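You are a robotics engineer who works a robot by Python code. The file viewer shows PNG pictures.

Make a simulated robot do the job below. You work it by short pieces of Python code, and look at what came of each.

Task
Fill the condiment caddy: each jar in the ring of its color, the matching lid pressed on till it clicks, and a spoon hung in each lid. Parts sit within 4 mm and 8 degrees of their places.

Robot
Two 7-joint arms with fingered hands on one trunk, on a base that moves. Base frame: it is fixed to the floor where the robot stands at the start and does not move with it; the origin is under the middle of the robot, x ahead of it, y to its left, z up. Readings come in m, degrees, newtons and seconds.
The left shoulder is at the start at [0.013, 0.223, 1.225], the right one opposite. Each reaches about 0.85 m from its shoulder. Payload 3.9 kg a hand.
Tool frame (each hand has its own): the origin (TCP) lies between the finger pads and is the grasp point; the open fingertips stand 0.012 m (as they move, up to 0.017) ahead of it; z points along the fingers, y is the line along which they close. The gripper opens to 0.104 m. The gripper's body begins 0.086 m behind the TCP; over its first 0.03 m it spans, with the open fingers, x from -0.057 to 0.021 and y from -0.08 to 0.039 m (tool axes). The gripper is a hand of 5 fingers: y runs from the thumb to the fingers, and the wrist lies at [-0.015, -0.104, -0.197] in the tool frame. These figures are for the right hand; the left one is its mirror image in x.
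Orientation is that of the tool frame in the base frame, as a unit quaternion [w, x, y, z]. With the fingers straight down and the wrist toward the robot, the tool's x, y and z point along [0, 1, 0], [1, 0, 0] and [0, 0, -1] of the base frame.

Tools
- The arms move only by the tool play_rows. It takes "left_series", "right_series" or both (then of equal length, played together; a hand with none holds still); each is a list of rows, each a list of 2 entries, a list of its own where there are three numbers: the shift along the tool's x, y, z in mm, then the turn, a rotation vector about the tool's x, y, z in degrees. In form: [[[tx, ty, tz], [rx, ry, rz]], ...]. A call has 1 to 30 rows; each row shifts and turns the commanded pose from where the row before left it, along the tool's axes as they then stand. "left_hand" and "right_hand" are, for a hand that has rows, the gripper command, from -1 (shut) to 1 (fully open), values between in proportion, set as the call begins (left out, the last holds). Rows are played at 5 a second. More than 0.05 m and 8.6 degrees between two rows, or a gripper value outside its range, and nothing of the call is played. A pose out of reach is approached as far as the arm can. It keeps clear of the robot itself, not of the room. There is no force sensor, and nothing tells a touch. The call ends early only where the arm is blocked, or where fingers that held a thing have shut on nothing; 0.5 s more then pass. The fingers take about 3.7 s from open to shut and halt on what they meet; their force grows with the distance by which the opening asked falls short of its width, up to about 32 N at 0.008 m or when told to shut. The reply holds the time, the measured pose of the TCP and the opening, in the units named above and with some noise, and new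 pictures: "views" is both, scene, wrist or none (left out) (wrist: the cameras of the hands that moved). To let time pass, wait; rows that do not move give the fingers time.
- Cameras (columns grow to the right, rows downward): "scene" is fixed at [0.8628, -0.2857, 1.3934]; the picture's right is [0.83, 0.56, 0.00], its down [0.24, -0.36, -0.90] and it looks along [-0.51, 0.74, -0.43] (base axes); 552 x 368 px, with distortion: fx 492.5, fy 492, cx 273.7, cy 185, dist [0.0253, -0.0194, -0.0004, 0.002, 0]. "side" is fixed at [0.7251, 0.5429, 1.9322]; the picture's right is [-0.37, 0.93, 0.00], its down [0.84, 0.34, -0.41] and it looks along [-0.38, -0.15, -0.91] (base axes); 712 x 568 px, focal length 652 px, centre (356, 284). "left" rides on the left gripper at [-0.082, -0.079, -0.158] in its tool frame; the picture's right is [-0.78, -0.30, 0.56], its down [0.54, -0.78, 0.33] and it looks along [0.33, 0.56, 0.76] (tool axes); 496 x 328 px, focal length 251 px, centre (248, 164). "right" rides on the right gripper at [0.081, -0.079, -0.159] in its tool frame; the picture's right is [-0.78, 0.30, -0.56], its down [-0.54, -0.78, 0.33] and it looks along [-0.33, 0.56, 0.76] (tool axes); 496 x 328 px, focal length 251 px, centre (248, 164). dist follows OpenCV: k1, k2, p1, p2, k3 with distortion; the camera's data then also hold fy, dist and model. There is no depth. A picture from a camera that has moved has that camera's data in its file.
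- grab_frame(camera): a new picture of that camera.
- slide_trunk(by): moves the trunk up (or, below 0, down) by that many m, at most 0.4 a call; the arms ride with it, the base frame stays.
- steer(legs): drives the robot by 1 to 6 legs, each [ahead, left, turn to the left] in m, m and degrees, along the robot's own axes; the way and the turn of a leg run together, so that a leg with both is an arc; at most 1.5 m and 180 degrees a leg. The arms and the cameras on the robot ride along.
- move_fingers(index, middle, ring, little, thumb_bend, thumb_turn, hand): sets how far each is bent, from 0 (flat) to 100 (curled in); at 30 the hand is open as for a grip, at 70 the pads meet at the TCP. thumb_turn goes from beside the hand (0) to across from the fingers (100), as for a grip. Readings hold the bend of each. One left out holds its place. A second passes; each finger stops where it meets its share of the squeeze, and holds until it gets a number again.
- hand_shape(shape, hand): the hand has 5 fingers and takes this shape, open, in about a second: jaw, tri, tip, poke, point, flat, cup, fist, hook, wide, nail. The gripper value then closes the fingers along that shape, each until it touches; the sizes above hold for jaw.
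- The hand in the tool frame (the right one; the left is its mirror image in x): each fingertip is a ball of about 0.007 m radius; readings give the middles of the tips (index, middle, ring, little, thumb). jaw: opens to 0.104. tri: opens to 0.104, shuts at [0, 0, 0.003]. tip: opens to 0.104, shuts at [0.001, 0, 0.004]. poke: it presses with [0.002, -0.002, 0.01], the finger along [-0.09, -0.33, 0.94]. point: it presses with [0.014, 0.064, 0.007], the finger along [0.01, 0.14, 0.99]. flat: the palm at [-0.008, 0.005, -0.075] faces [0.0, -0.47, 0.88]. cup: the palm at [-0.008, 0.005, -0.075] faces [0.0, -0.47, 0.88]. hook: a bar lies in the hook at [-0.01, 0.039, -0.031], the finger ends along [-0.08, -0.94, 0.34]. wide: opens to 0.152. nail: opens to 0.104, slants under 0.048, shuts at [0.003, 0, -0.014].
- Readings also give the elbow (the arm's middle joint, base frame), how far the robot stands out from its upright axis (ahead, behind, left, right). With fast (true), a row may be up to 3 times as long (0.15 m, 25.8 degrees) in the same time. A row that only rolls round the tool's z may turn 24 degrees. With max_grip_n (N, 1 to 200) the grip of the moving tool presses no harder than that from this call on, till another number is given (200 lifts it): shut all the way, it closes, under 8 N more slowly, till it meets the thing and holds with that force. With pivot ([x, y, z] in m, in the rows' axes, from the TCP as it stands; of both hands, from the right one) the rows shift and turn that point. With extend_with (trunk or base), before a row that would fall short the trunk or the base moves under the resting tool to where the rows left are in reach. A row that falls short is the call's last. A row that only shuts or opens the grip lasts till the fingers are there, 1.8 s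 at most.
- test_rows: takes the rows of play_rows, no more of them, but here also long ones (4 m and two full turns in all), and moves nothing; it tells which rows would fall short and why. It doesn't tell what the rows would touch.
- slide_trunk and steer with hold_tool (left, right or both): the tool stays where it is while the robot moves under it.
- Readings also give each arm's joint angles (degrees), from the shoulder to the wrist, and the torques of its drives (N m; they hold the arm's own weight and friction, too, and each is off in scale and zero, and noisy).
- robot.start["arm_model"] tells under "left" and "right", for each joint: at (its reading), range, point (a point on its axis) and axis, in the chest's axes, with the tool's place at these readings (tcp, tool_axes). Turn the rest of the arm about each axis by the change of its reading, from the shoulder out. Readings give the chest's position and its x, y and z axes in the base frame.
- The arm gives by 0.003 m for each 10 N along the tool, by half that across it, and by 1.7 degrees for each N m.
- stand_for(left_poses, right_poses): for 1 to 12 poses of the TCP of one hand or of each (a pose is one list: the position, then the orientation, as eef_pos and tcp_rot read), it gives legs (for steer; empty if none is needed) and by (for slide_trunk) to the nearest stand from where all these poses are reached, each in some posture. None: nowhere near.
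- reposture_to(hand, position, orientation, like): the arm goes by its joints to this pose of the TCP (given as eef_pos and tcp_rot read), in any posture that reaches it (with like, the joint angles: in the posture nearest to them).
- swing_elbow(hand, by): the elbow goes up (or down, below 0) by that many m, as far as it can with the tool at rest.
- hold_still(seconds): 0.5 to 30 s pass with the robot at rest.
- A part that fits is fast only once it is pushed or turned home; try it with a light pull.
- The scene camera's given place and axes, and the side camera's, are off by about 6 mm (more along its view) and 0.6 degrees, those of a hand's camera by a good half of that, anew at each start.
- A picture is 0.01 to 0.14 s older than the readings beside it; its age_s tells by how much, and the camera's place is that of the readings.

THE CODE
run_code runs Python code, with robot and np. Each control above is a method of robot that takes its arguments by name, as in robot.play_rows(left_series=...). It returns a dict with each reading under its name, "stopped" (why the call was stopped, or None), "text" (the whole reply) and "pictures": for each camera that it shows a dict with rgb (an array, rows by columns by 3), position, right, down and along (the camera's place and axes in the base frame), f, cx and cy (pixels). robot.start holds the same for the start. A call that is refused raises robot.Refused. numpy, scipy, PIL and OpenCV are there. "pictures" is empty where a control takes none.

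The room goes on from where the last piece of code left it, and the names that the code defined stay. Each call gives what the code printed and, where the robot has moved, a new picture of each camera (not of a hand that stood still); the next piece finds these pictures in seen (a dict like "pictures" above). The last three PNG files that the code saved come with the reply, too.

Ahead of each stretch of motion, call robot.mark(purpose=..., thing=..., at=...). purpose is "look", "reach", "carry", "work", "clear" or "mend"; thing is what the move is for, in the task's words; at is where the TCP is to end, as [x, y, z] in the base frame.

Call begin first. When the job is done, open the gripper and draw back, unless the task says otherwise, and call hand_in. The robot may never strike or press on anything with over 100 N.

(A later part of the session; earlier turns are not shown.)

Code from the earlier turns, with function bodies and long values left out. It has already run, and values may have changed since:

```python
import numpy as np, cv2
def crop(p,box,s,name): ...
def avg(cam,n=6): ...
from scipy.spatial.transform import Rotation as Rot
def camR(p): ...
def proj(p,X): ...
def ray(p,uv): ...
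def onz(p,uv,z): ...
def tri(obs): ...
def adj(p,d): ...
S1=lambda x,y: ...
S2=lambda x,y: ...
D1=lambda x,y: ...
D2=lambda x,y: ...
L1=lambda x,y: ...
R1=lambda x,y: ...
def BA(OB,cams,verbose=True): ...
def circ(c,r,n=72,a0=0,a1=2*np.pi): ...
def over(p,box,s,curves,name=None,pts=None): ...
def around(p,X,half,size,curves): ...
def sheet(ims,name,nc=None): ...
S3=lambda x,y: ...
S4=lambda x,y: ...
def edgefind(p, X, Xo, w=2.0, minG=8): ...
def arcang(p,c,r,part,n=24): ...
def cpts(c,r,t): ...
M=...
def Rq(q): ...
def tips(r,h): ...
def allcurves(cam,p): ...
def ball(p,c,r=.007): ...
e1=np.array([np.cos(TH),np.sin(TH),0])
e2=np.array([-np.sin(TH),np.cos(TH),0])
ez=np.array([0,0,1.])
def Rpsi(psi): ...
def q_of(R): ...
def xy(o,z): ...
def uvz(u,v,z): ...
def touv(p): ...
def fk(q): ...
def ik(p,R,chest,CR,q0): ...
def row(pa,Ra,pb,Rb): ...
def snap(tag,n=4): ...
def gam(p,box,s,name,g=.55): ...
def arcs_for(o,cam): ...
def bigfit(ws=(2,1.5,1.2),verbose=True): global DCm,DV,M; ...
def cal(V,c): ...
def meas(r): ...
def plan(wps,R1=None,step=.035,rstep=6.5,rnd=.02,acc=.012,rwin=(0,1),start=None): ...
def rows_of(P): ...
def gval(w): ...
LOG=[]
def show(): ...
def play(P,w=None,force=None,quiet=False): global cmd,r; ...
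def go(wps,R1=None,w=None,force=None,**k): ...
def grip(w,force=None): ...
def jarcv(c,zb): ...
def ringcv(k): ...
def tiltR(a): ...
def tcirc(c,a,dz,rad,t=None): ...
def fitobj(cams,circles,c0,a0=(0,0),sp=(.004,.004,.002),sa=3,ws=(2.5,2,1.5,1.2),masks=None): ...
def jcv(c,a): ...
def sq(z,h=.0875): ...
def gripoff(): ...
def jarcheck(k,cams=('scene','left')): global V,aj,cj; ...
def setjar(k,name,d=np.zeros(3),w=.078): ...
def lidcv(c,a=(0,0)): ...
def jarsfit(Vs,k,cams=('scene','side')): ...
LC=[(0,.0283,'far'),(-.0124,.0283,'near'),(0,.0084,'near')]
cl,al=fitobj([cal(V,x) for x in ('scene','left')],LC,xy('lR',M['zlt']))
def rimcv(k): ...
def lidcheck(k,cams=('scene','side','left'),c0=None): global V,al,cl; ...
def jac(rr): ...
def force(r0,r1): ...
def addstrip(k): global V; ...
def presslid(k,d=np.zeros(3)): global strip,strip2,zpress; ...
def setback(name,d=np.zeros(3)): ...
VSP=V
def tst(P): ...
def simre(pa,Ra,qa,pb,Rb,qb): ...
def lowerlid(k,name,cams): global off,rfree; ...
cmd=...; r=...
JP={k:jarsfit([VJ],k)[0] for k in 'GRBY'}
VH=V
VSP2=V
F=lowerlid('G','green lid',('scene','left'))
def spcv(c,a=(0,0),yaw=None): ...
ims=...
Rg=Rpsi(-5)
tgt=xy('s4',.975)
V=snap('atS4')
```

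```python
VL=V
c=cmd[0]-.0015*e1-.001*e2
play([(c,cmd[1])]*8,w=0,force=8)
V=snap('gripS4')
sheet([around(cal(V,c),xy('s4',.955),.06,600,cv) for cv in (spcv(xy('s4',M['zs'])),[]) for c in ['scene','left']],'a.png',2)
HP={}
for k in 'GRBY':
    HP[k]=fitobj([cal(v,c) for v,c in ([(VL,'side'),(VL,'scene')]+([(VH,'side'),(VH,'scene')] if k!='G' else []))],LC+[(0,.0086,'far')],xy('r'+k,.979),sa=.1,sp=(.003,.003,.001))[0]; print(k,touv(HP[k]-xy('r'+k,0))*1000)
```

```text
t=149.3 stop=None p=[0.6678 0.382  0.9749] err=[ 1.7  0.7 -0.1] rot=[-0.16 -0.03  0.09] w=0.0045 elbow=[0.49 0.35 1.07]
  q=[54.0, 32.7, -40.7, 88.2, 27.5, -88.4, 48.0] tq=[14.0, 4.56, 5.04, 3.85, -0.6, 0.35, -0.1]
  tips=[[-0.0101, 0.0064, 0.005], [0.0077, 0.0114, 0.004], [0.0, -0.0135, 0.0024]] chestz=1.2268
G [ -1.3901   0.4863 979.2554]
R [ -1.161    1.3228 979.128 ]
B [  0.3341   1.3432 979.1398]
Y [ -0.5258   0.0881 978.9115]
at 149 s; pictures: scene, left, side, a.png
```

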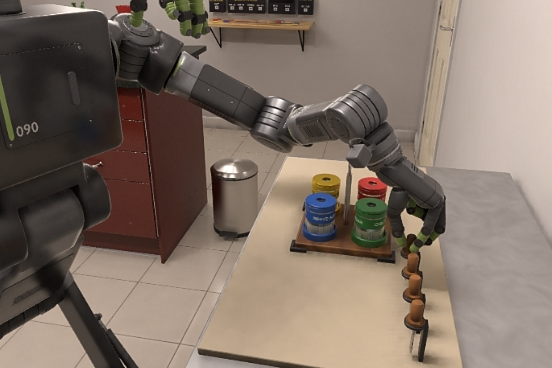

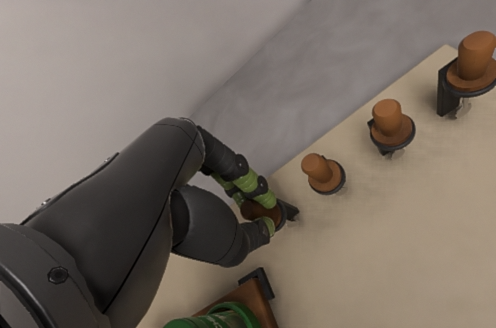

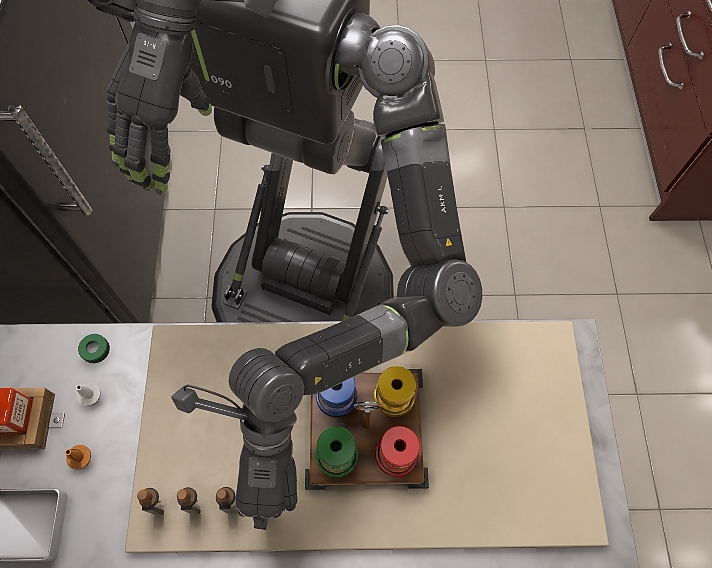

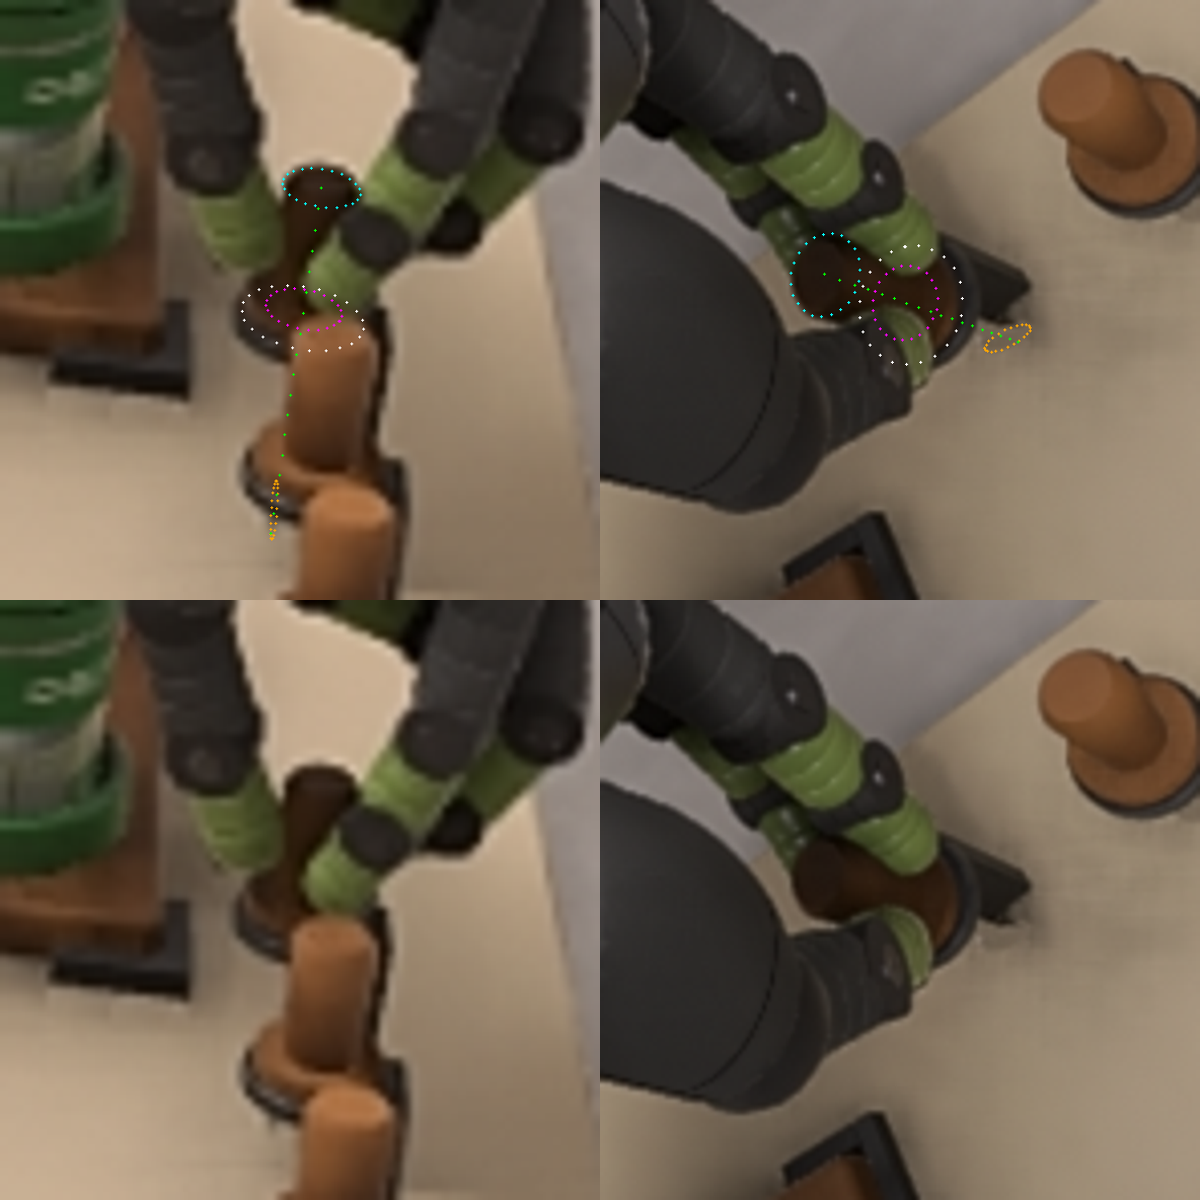

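```python
p,R=meas(r); offs=R.T@(xy('s4',M['zs'])-p); wdir=R.T@e2; print(offs)
robot.mark(purpose='carry',thing='spoon',at=list(HP['G']*[1,1,0]+ez*1.002))
go([cmd[0]+ez*.03],acc=.006,step=.012)
V=snap('liftS4'); p,R=meas(r)
sheet([around(cal(V,c),xy('s4',.97),.06,600,cv) for cv in (spcv(p+R@offs),[]) for c in ['scene','left']],'a.png',2)
```

```text
[ 0.0009 -0.0004 -0.0087]
t=150.8 stop=None p=[0.6671 0.381  1.0056] err=[ 1.  -0.3  0.6] rot=[-0.16 -0.03  0.09] w=0.0044 elbow=[0.5  0.35 1.08]
  q=[56.8, 32.5, -39.7, 89.2, 28.8, -92.3, 47.1] tq=[15.66, 3.23, 5.37, 3.58, -0.72, 0.51, 0.05]
  tips=[[-0.0084, 0.0036, 0.0042], [0.0087, 0.0116, 0.0042], [0.0001, -0.0123, 0.003]] chestz=1.2268
at 151 s; pictures: scene, left, side, a.png
```

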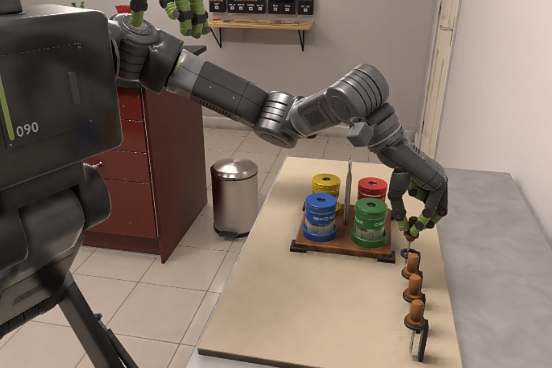

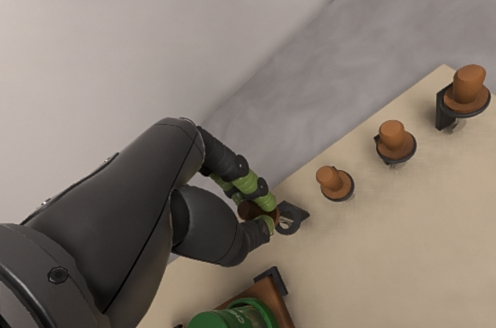

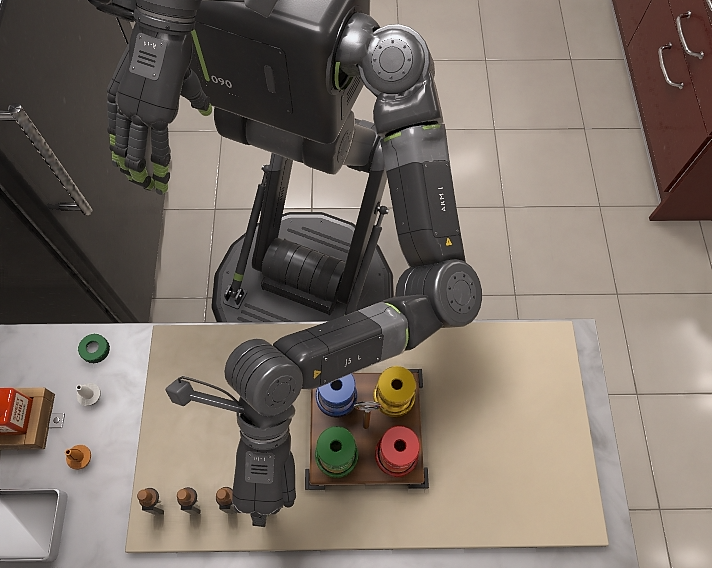

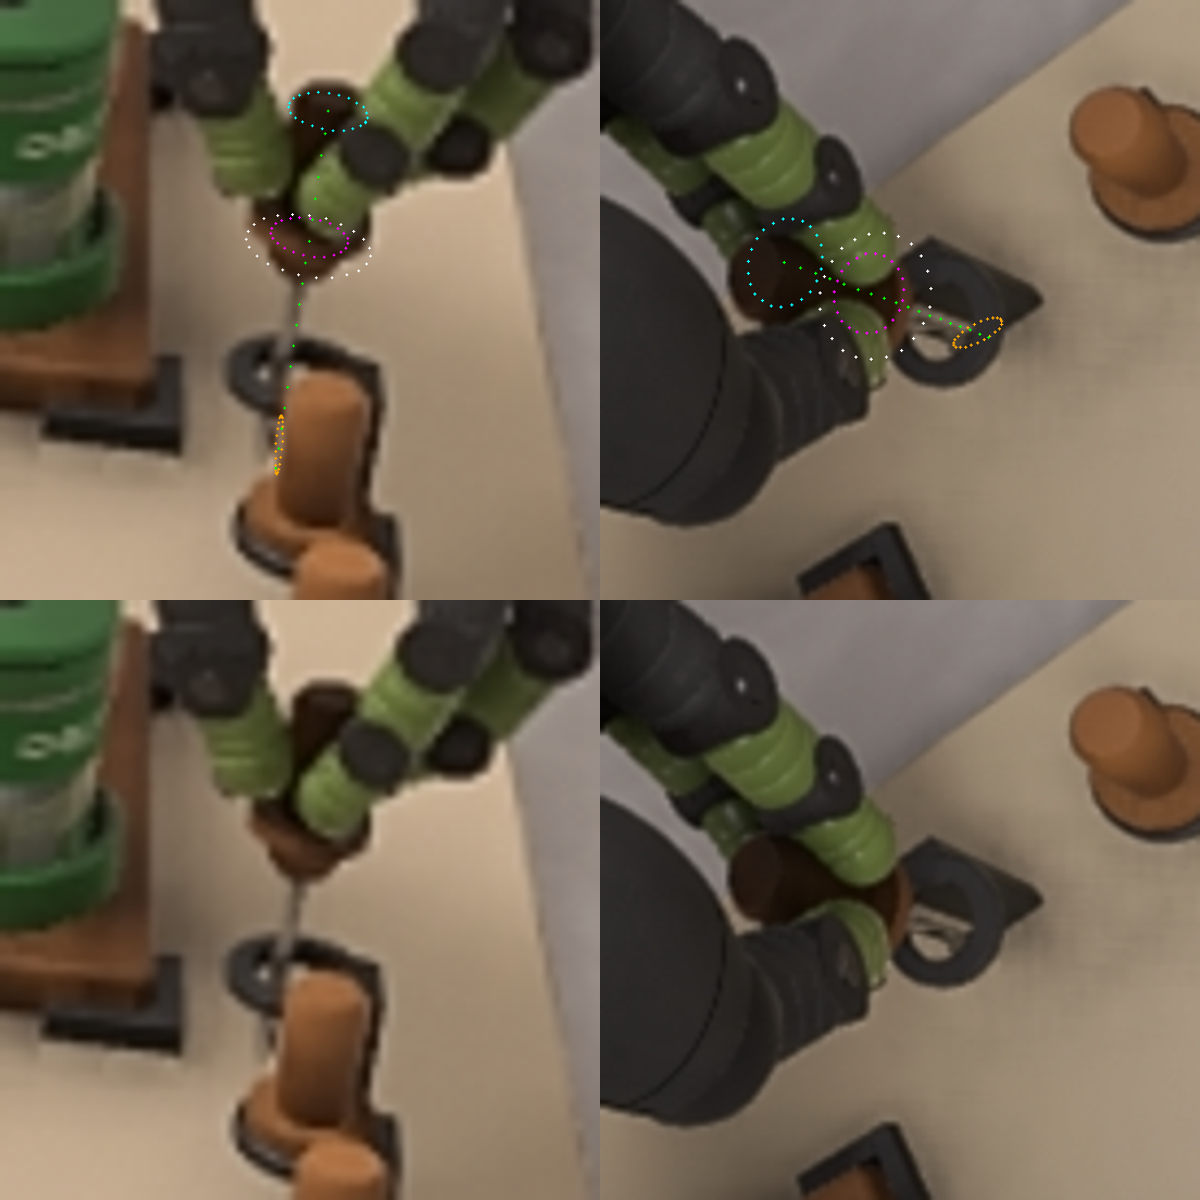

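```python
for l in LOG[-3:]: print(l[2]['left_bend'])
def spcv(c,a=(0,0),yaw=None):
    t=np.linspace(0,6.28,24); T=tiltR(a); wd=e2 if yaw is None else yaw
    return [tcirc(c,a,0,.0072,t),tcirc(c,a,-.0265,.012,t),tcirc(c,a,-.031,.012,t),np.array(c)+(-ez*.0775+(np.outer(np.cos(t),wd)*.006+.0075*np.outer(np.sin(t),ez)))@T.T,np.array(c)+np.outer(np.linspace(0,-.085,18),T@ez)]
c=p+R@(offs+[.003,-.0005,0]); print(touv(c-xy('s4',0))*1000)
ring=[circ(xy('s4',.9525),.013,30),circ(xy('s4',.9525),.0085,30)]
sheet([around(cal(V,cm),xy('s4',.97),.045,800,spcv(c)+ring) for cm in ['scene','left']],'a.png',2)
```

```text
[54.0, 54.0, 95.0, 96.0, 54.0, 100.0]
[68.0, 68.0, 100.0, 100.0, 66.0, 100.0]
[70.0, 67.0, 100.0, 100.0, 67.0, 100.0]
[  -1.2751    2.3829 1014.2862]
at 151 s; pictures: a.png
```

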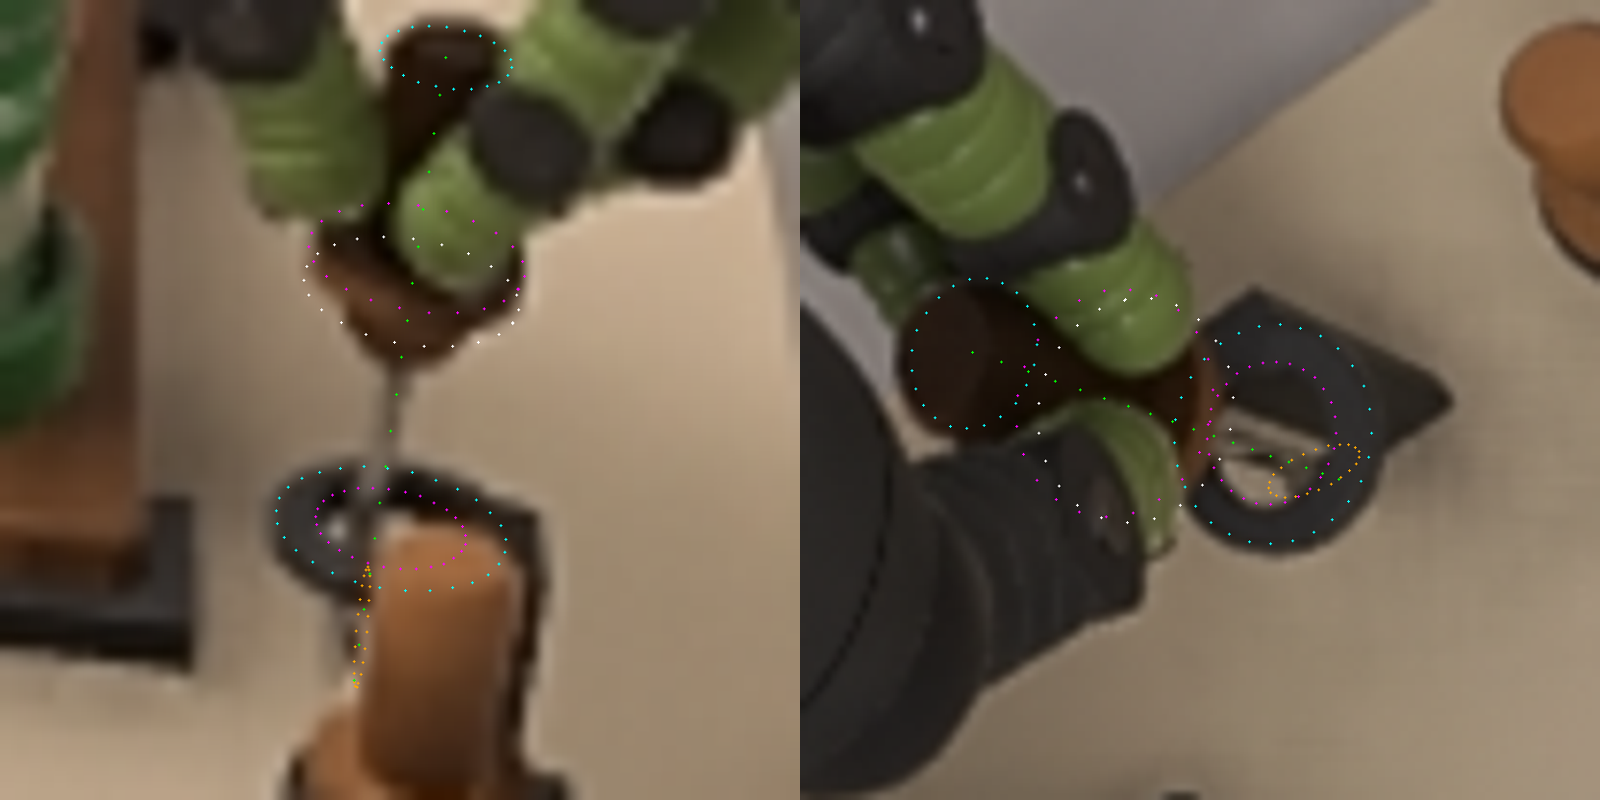

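```python
tipoff=R.T@(xy('s4',1.0143-.085)-.0025*e1+.001*e2-p); print(tipoff)
c=cmd[0]+.0018*e1-.0016*e2
Rg=Rpsi(0); tgt=HP['G']+ez*.007-Rg@tipoff
P1=[(c+ez*d,cmd[1]) for d in (.003,.010,.019,.029)]
play(P1+plan([c+ez*.072,tgt+ez*.018,tgt],Rg,rnd=.014,step=.026,acc=.01,rwin=(.2,.8),start=P1[-1]))
def spview(k,tag='sp'):
    global V,tipp,boxes
    V=snap(tag+k); p,R=meas(r); tipp=p+R@tipoff; boxes={}; ims=[];ims2=[]
    cv=spcv(tipp+ez*.085,yaw=R@wdir)+[circ(HP[k],.0086,30),circ(HP[k],.0283,60)]
    for cm in ['scene','side','left']:
        q=cal(V,cm); X=HP[k]+ez*.035; uv=proj(q,X)[0]; h=int(np.ceil(.052*q['f']/((X-q['position'])@q['along']))); b=(int(uv[0]-h),int(uv[1]-h),int(uv[0]-h)+2*h,int(uv[1]-h)+2*h); s=int(round(600/(2*h)))
        boxes[cm]=b; ims.append(over(q,b,s,cv).resize((600,600))); q2=dict(q); q2['rgb']=(255*(q['rgb']/255.)**.7).astype(np.uint8); ims2.append(over(q2,b,s,[]).resize((600,600)))
    sheet(ims+ims2,'a.png',3); print('pred tip-hole',touv(tipp-HP[k])*1000)
    for i,cm in enumerate(boxes):
        b=boxes[cm]; print(cm,'pred bowl centre px',((proj(cal(V,cm),tipp+ez*.0075)[0]-b[:2])*600/(b[2]-b[0])+[600*i,0]).round(0))
def px(cm,X,Y):
    b=boxes[cm]; return (b[0]+(X%600)/600*(b[2]-b[0]),b[1]+(Y%600)/600*(b[3]-b[1]))
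spview('G')
```

```text
[ 0.0027 -0.002   0.0763]
t=153.8 stop=None p=[0.5711 0.4529 1.0637] err=[1.5 1.1 1.2] rot=[-0.03 -0.25 -0.3 ] w=0.0052 elbow=[0.48 0.43 1.09]
  q=[51.1, 47.9, -28.7, 110.9, 38.2, -104.8, 51.1] tq=[11.31, 6.34, 6.14, 2.57, -0.52, 0.6, -0.07]
  tips=[[-0.0091, 0.0027, 0.0034], [0.0087, 0.0116, 0.0042], [0.0001, -0.0123, 0.003]] chestz=1.2253
pred tip-hole [2.1632 0.2695 8.138 ]
scene pred bowl centre px [305. 403.]
side pred bowl centre px [907. 337.]
left pred bowl centre px [1543.  309.]
at 154 s; pictures: scene, left, side, a.png
```

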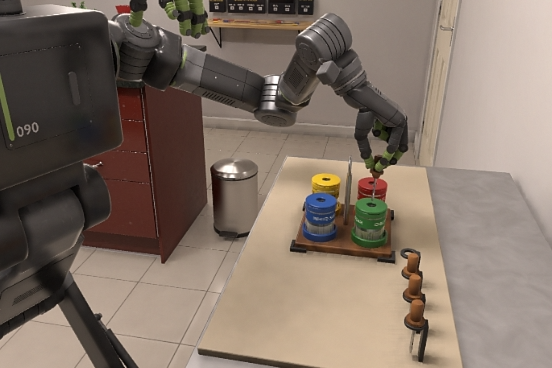

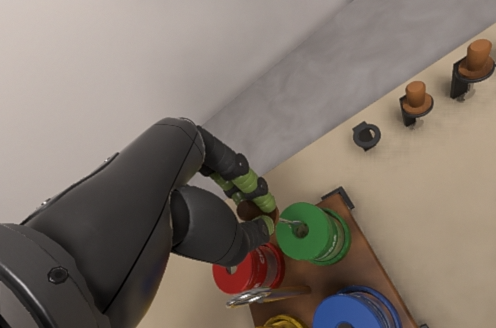

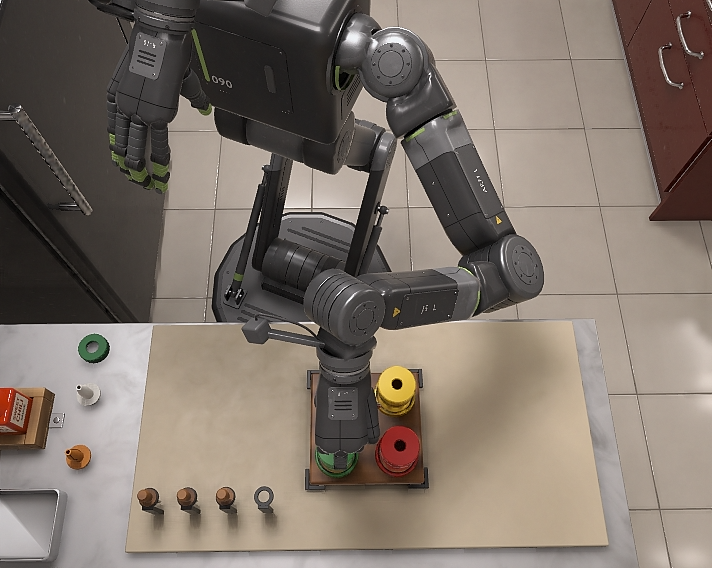

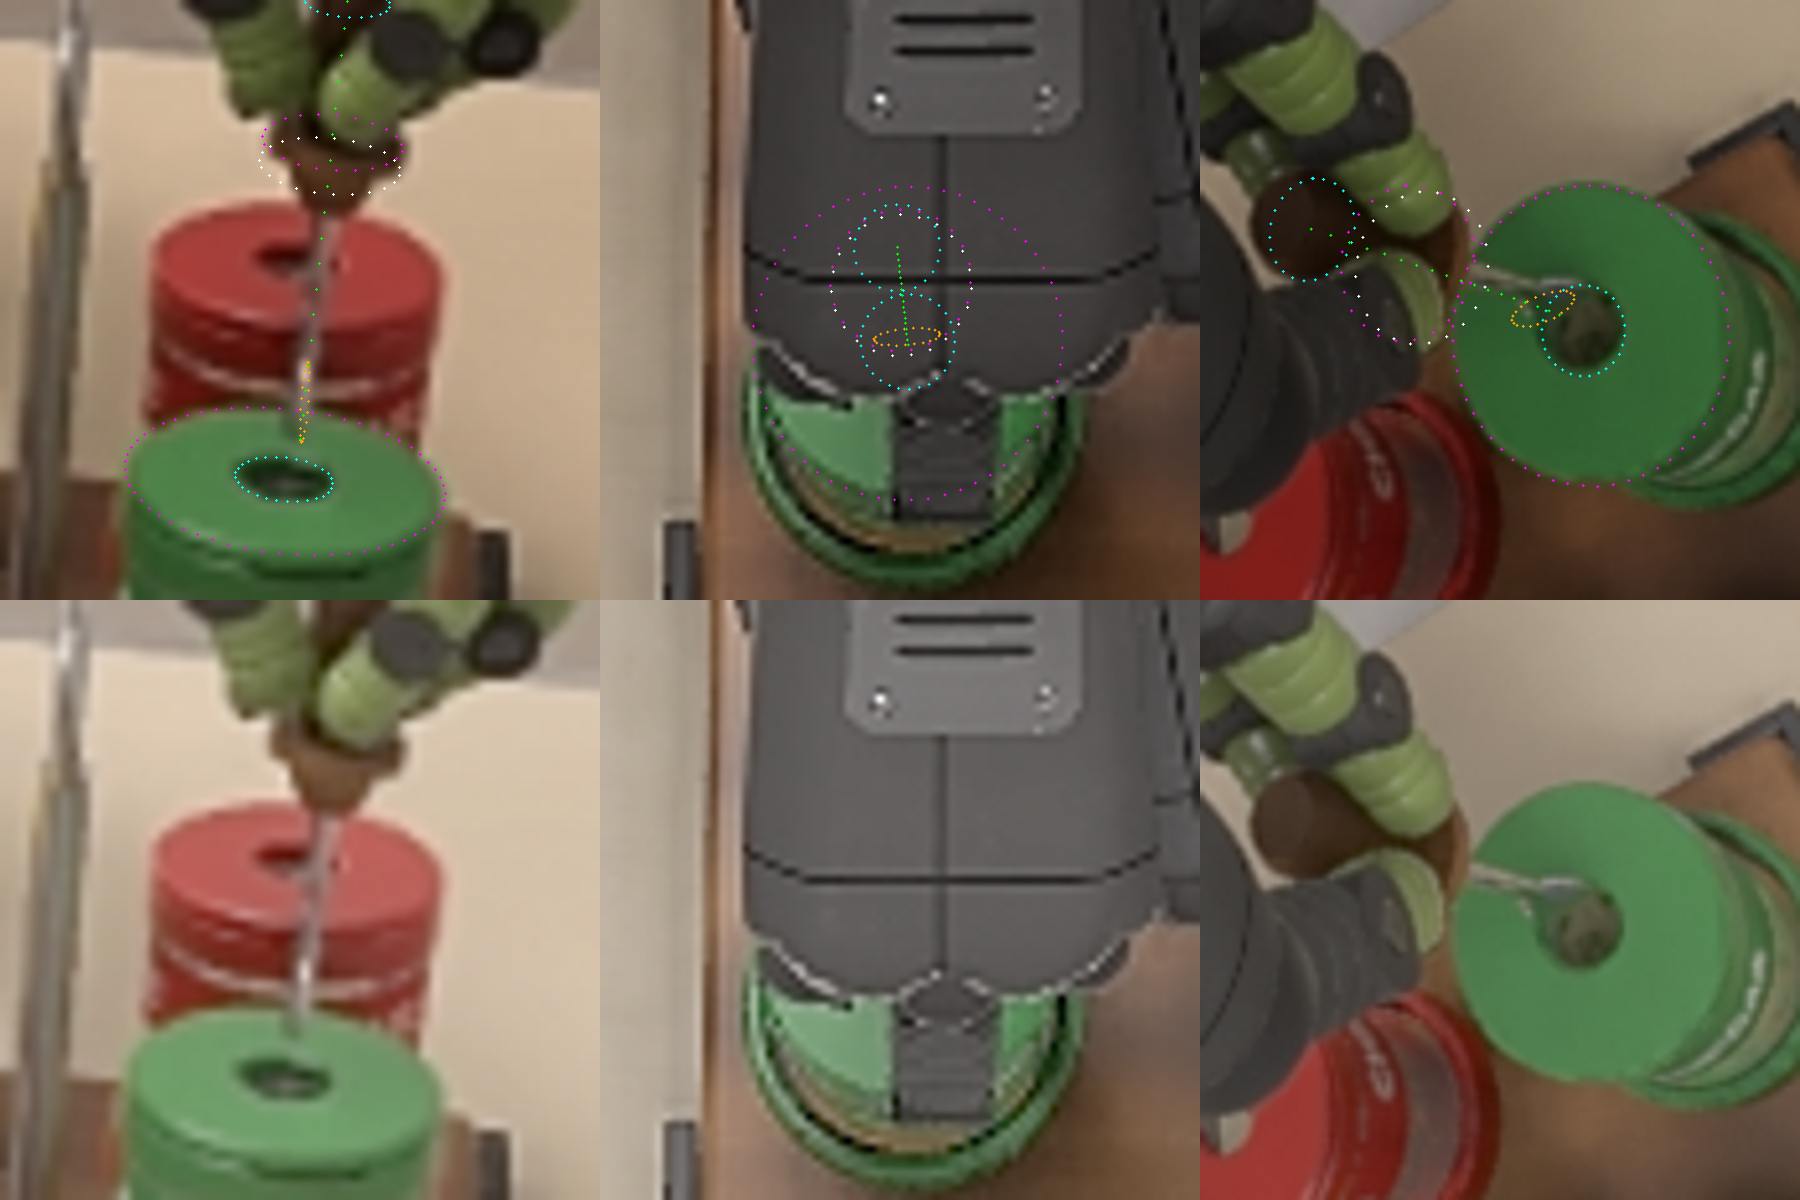

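```python
def spmeas(k,bowl,top,hole=None):
    global bw,tp,ax
    p,R=meas(r); q=cal(V,'left')
    dh=np.zeros(3) if hole is None else HP[k]-onz(q,px('left',*hole),HP[k][2])
    zbw=tipp[2]+.0075
    ests={cm:onz(cal(V,cm),px(cm,*u),zbw)+(dh if cm=='left' else 0) for cm,u in bowl.items()}
    print({cm:(touv(e-HP[k])*1000).round(1) for cm,e in ests.items()},'dh',dh*1000)
    if len(bowl)>1: print('tri',touv(tri([(cal(V,cm),px(cm,*u)) for cm,u in bowl.items()])-HP[k])*1000)
    bw=ests['left'].copy()
    if 'scene' in ests: bw+=.5*e1*((ests['scene']-bw)@e1)
    tp=onz(q,px('left',*top),tipp[2]+.085)+dh; ax=(tp-bw)/np.linalg.norm(tp-bw)
    print('bowl',touv(bw-HP[k])*1000,'top',touv(tp-HP[k])*1000,'lean',np.degrees(touv(ax))[:2])
spmeas('G',dict(left=(1550,298),scene=(302,397)),(1297,226),(1582,329))
a=np.cross(ez,ax)[:2]
sheet([around(cal(V,cm),HP['G']+ez*.04,.04 if cm=='left' else .06,800,spcv(tp,a,R@wdir)) for cm in ['scene','left']],'a.png',2)
```

```text
{'left': array([ 3.1, -1.8, 15.6]), 'scene': array([ 1.7,  2.4, 15.6])} dh [-0.2215 -0.1097  0.    ]
tri [ 1.9367 -2.9058 18.4855]
bowl [ 2.3789 -1.8357 15.638 ] top [ 3.4848  2.2442 93.138 ] lean [0.8164 3.0118]
at 154 s; pictures: a.png
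```

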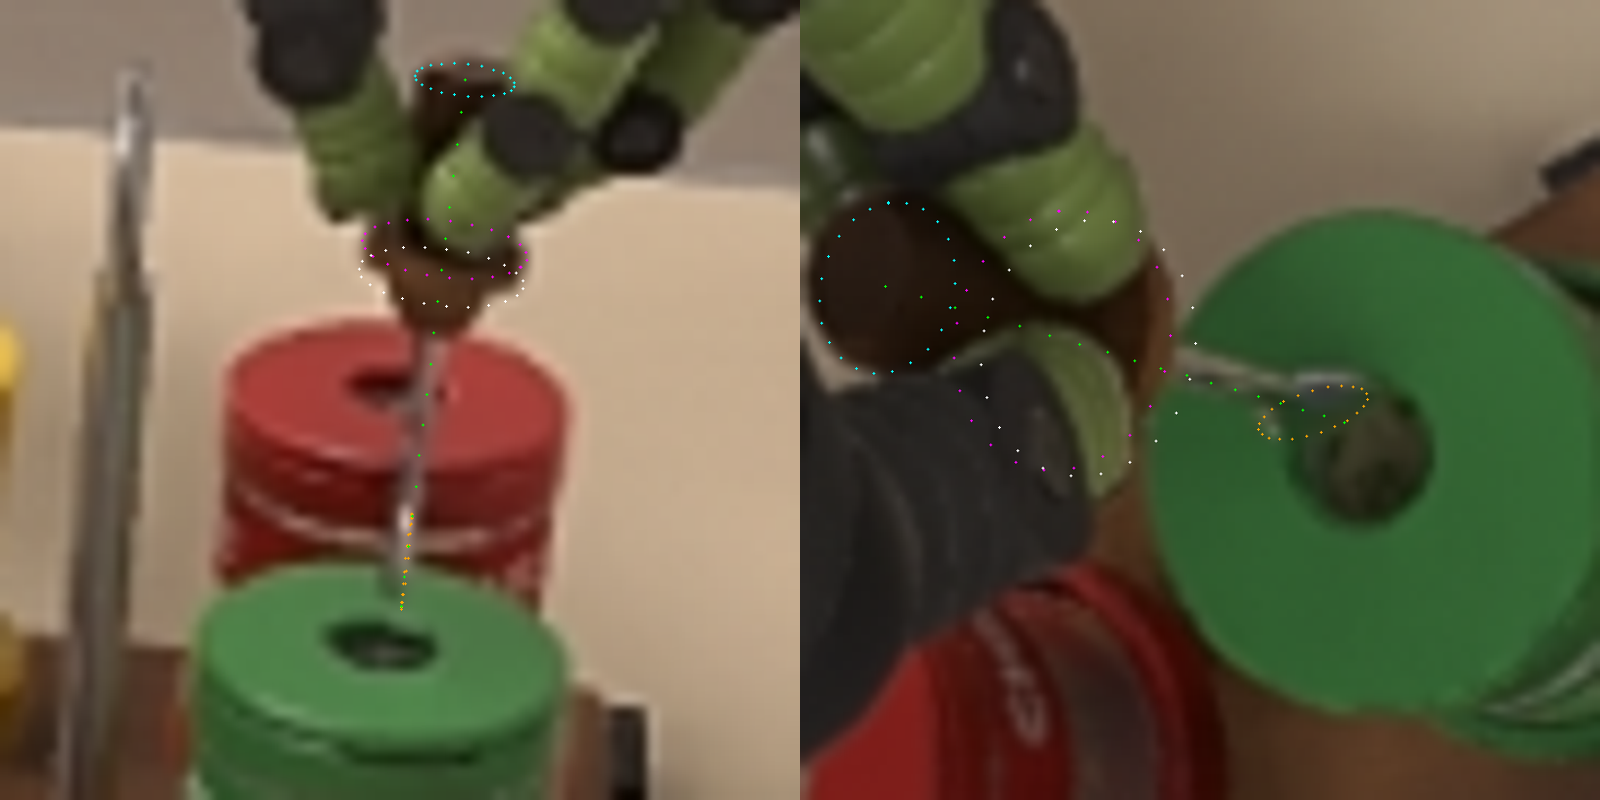

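```python
def insert(k,gain=1.0,bias=np.zeros(3)):
    global V
    p,R=meas(r); rv=np.cross(ax,ez)*gain; c0,R0=cmd[0].copy(),cmd[1].copy()
    d=(HP[k]-bw)*[1,1,0]+bias; H=tp[2]-(HP[k][2]+.031); P_=[]
    for a,f in [(.45,.015),(.85,.05),(1,.11),(1,.2),(1,.32),(1,.47),(1,.64),(1,.79),(1,.9),(1,.97),(1,1)]:
        T=Rot.from_rotvec(rv*a).as_matrix(); P_.append((c0+(bw-p)-T@(bw-p)+d*a-ez*H*f,T@R0))
    rf=r; play(P_); print('F',force(rf,r).round(1))
    V=snap('in'+k); cv=spcv(HP[k]+ez*.031)[:3]+[circ(HP[k],.0283,60)]
    sheet([around(cal(V,cm),HP[k]+ez*.01,.045,550,c_) for c_ in (cv,[]) for cm in ['scene','left']],'a.png',2)
insert('G')
```

```text
t=156.3 stop=None p=[0.567  0.4469 1.0007] err=[-0.2 -1.9  0.4] rot=[-0.39  0.13 -0.2 ] w=0.0054 elbow=[0.46 0.44 1.07]
  q=[43.7, 48.0, -32.3, 111.8, 31.6, -99.2, 53.4] tq=[10.74, 5.41, 5.49, 3.04, -0.7, 0.58, 0.0]
  tips=[[-0.0091, 0.0027, 0.0034], [0.0087, 0.0116, 0.0042], [0.0008, -0.0125, 0.0029]] chestz=1.2253
F [-0.6  0.   0.7]
at 156 s; pictures: scene, left, side, a.png
```

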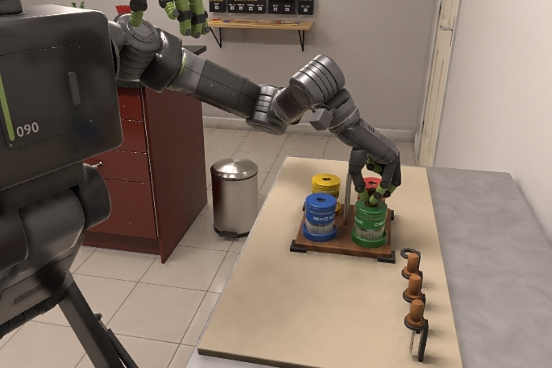

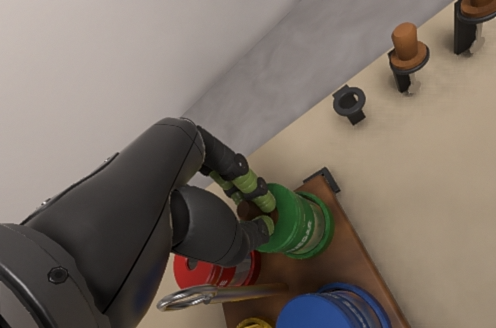

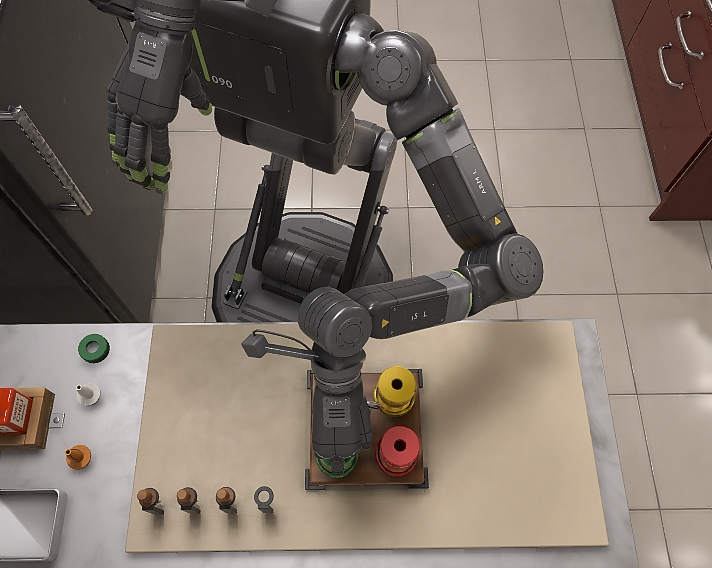

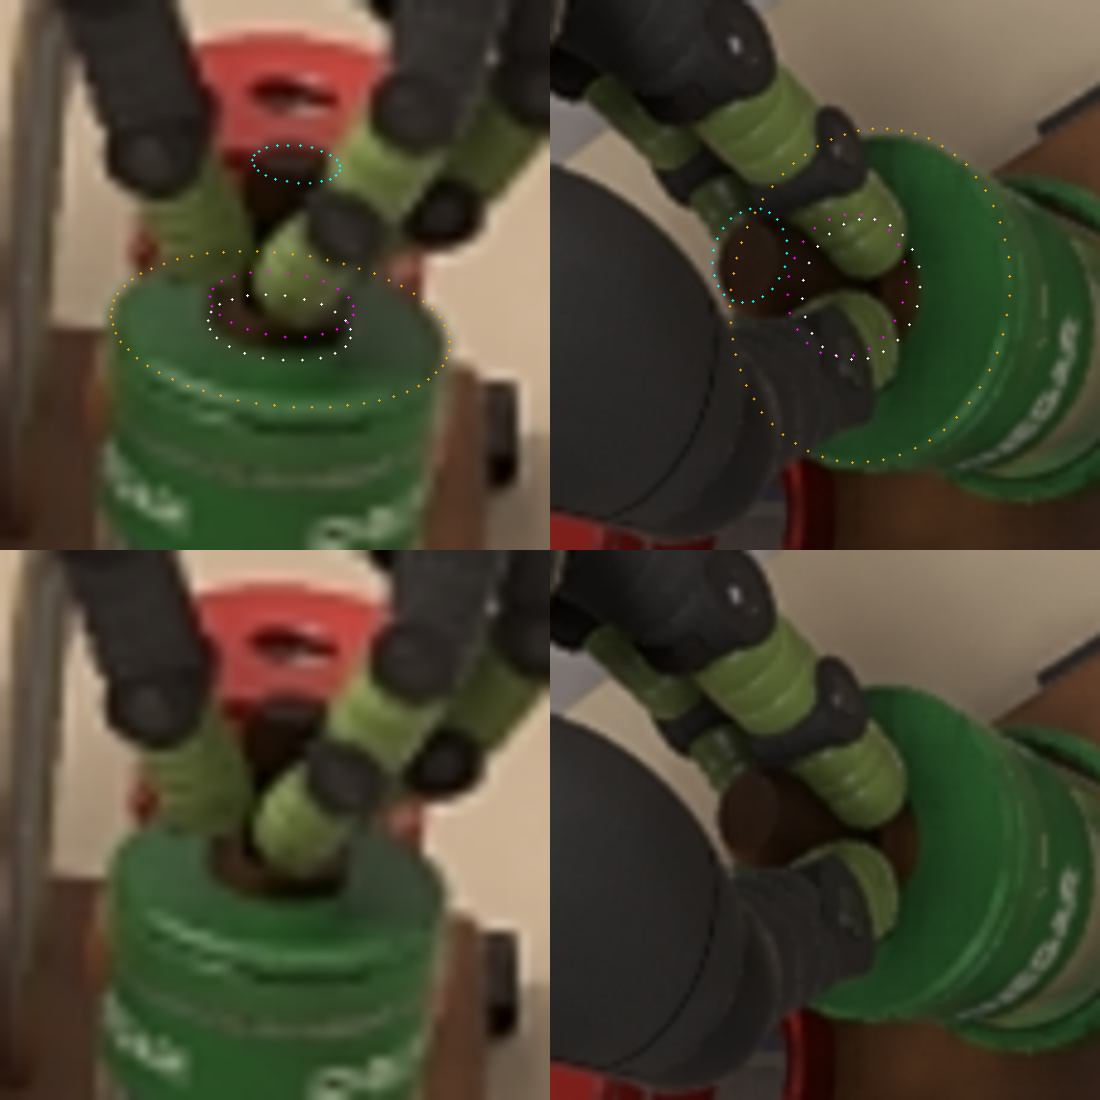

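```python
def letgo():
    robot.mark(purpose='clear',thing='spoon',at=list(cmd[0]+ez*.035)); grip(.042)
def atspoon(s):
    global V
    V=snap('at'+s); p,R=meas(r)
    ck,_=fitobj([cal(V,'left')],[(0,.0070,'far'),(-.031,.0125,'near')],xy(s,M['zs']),sp=(.002,.002,.0001),sa=.05)
    print('knob in tool: model',(R.T@(xy(s,M['zs'])-p)*1000).round(1),'seen',(R.T@(ck-p)*1000).round(1))
    return [around(cal(V,c),xy(s,.965),.05,550,spcv(xy(s,M['zs']))) for c in ['scene','left']]
def hung(k): return [around(cal(V,cm),HP[k],.05,550,spcv(HP[k]+ez*.031)[:3]) for cm in ['scene','side']]
letgo()
robot.mark(purpose='reach',thing='spoon',at=list(xy('s3',.975)))
KO=np.array([.003,0,0]); Rg=Rpsi(-15); tgt=xy('s3',.975)-Rg@KO-[.0012,.0005,0]
go([cmd[0]+ez*.04,tgt+ez*.055,tgt],Rg,rnd=.014,acc=.008,step=.028,rwin=(.2,.75))
sheet(atspoon('s3')+hung('G'),'a.png',2)
```

```text
t=158.2 stop=None p=[0.5666 0.447  1.0002] err=[-0.6 -1.8 -0.1] rot=[-0.39  0.14 -0.3 ] w=0.0413 elbow=[0.46 0.44 1.07]
  q=[43.5, 48.1, -32.2, 111.9, 31.7, -99.1, 53.4] tq=[11.68, 6.36, 5.77, 2.86, -0.65, 0.43, -0.08]
  tips=[[-0.009, 0.0278, 0.004], [0.0087, 0.0278, 0.0037], [0.0001, -0.0292, 0.0029]] chestz=1.2253
t=161.3 stop=None p=[0.6899 0.3306 0.975 ] err=[ 2.   1.8 -0. ] rot=[-0.08 -0.09 -0.03] w=0.0413 elbow=[0.5  0.31 1.07]
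  q=[56.6, 26.5, -42.1, 82.5, 28.6, -84.0, 39.8] tq=[16.11, 2.54, 4.84, 3.37, -0.5, 0.72, -0.12]
  tips=[[-0.009, 0.0278, 0.004], [0.0087, 0.0278, 0.0037], [0.0001, -0.0292, 0.0029]] chestz=1.225
knob in tool: model [ 1.9 -1.  -8.6] seen [ 3.9 -1.1 -8.6]
at 161 s; pictures: scene, left, side, a.png
```

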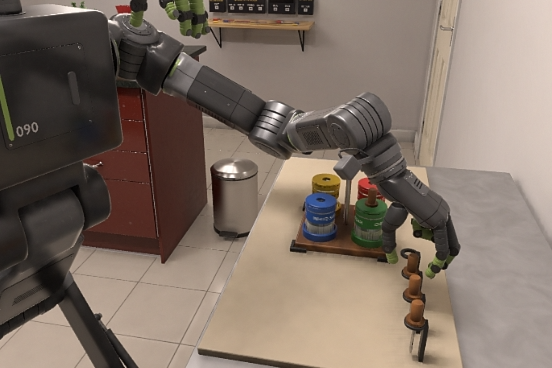

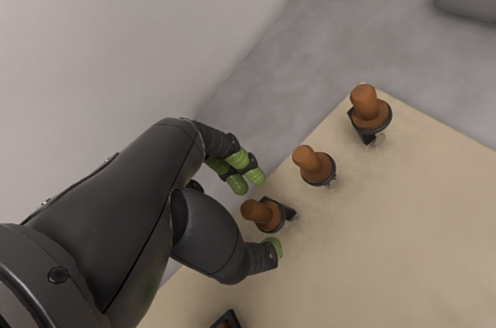

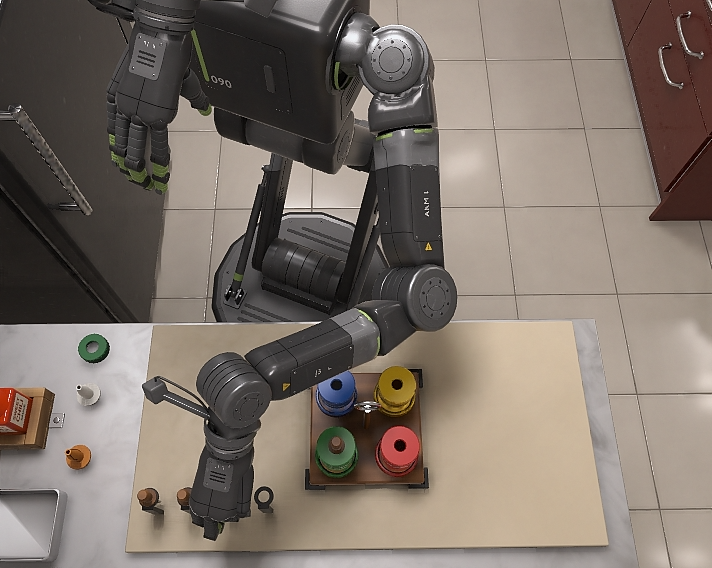

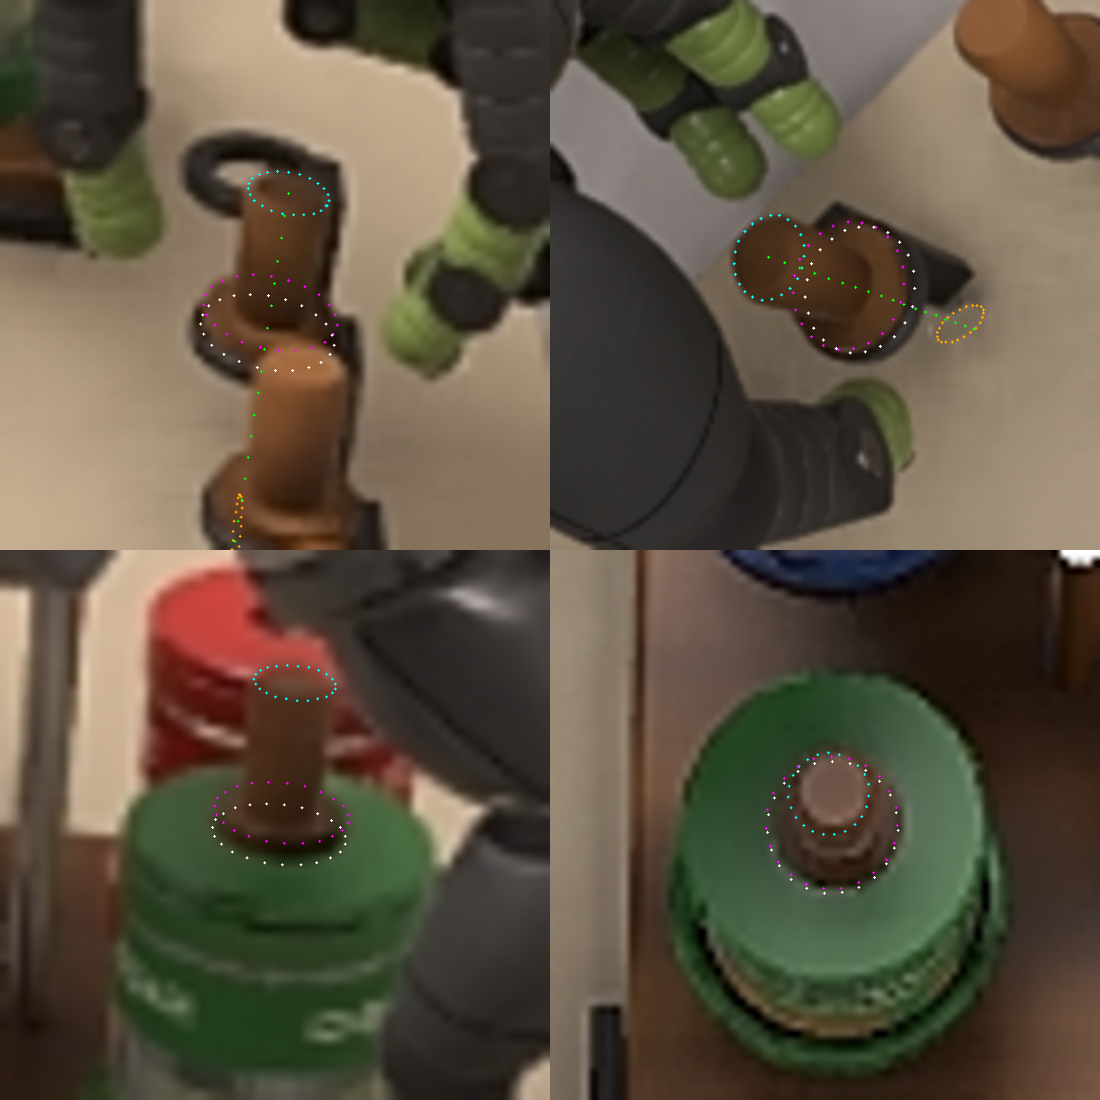

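```python
def gripspoon(s):
    global tipoff,wdir,V
    p,R=meas(r); c=cmd[0]+((xy(s,0)-R@KO)-p)*[.8,.8,0]
    play([(c,cmd[1])]*8,w=0,force=8); T=np.array(r['left_fingertips'])
    assert .018<T[1,1]-T[4,1]<.030, T
    p,R=meas(r); tipoff=np.array([.0025,-.0008,p[2]-(M['zs']-.085)]); wdir=R.T@e2
def carryspoon(k,psi,via,rwin=(.2,.8),up=.075):
    Rg=Rpsi(psi); tgt=HP[k]+ez*.007-Rg@tipoff; c=cmd[0].copy()
    robot.mark(purpose='carry',thing='spoon',at=list(tgt*[1,1,0]+ez*1.001))
    P1=[(c+ez*d,cmd[1]) for d in (.005,.014,.025,.036,.047,.058)]
    play(P1+plan([c+ez*(.03+up)]+via+[tgt+ez*.02,tgt],Rg,rnd=.014,step=.03,acc=.011,rwin=rwin,start=P1[-1]))
    spview(k)
gripspoon('s3')
carryspoon('R',-20,[uvz(.75,.2,1.088),uvz(.725,.275,1.088)])
```

```text
t=163.4 stop=None p=[0.6887 0.3277 0.9745] err=[ 1.4 -0.1 -0.5] rot=[-0.08 -0.09 -0.03] w=0.0076 elbow=[0.5  0.31 1.07]
  q=[56.6, 26.5, -42.2, 82.8, 28.5, -84.3, 40.0] tq=[15.73, 2.86, 5.01, 4.25, -0.57, 0.61, 0.02]
  tips=[[-0.0092, 0.0072, 0.0041], [0.0089, 0.0122, 0.0048], [-0.0009, -0.011, 0.0024]] chestz=1.225
t=168.6 stop=None p=[0.5319 0.5356 1.0626] err=[ 0.2 -1.   0.6] rot=[-0.25  0.07  0.19] w=0.0063 elbow=[0.41 0.53 1.13]
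  q=[34.4, 66.7, -13.1, 109.8, 60.7, -84.3, 26.3] tq=[9.05, 9.99, 6.42, 1.59, -0.47, 0.72, -0.11]
  tips=[[-0.0095, 0.0051, 0.0021], [0.0089, 0.0122, 0.0048], [-0.0007, -0.0108, 0.003]] chestz=1.2256
pred tip-hole [-0.4495 -1.2024  7.5578]
scene pred bowl centre px [292. 407.]
side pred bowl centre px [892. 327.]
left pred bowl centre px [1559.  314.]
at 169 s; pictures: scene, left, side, a.png
```

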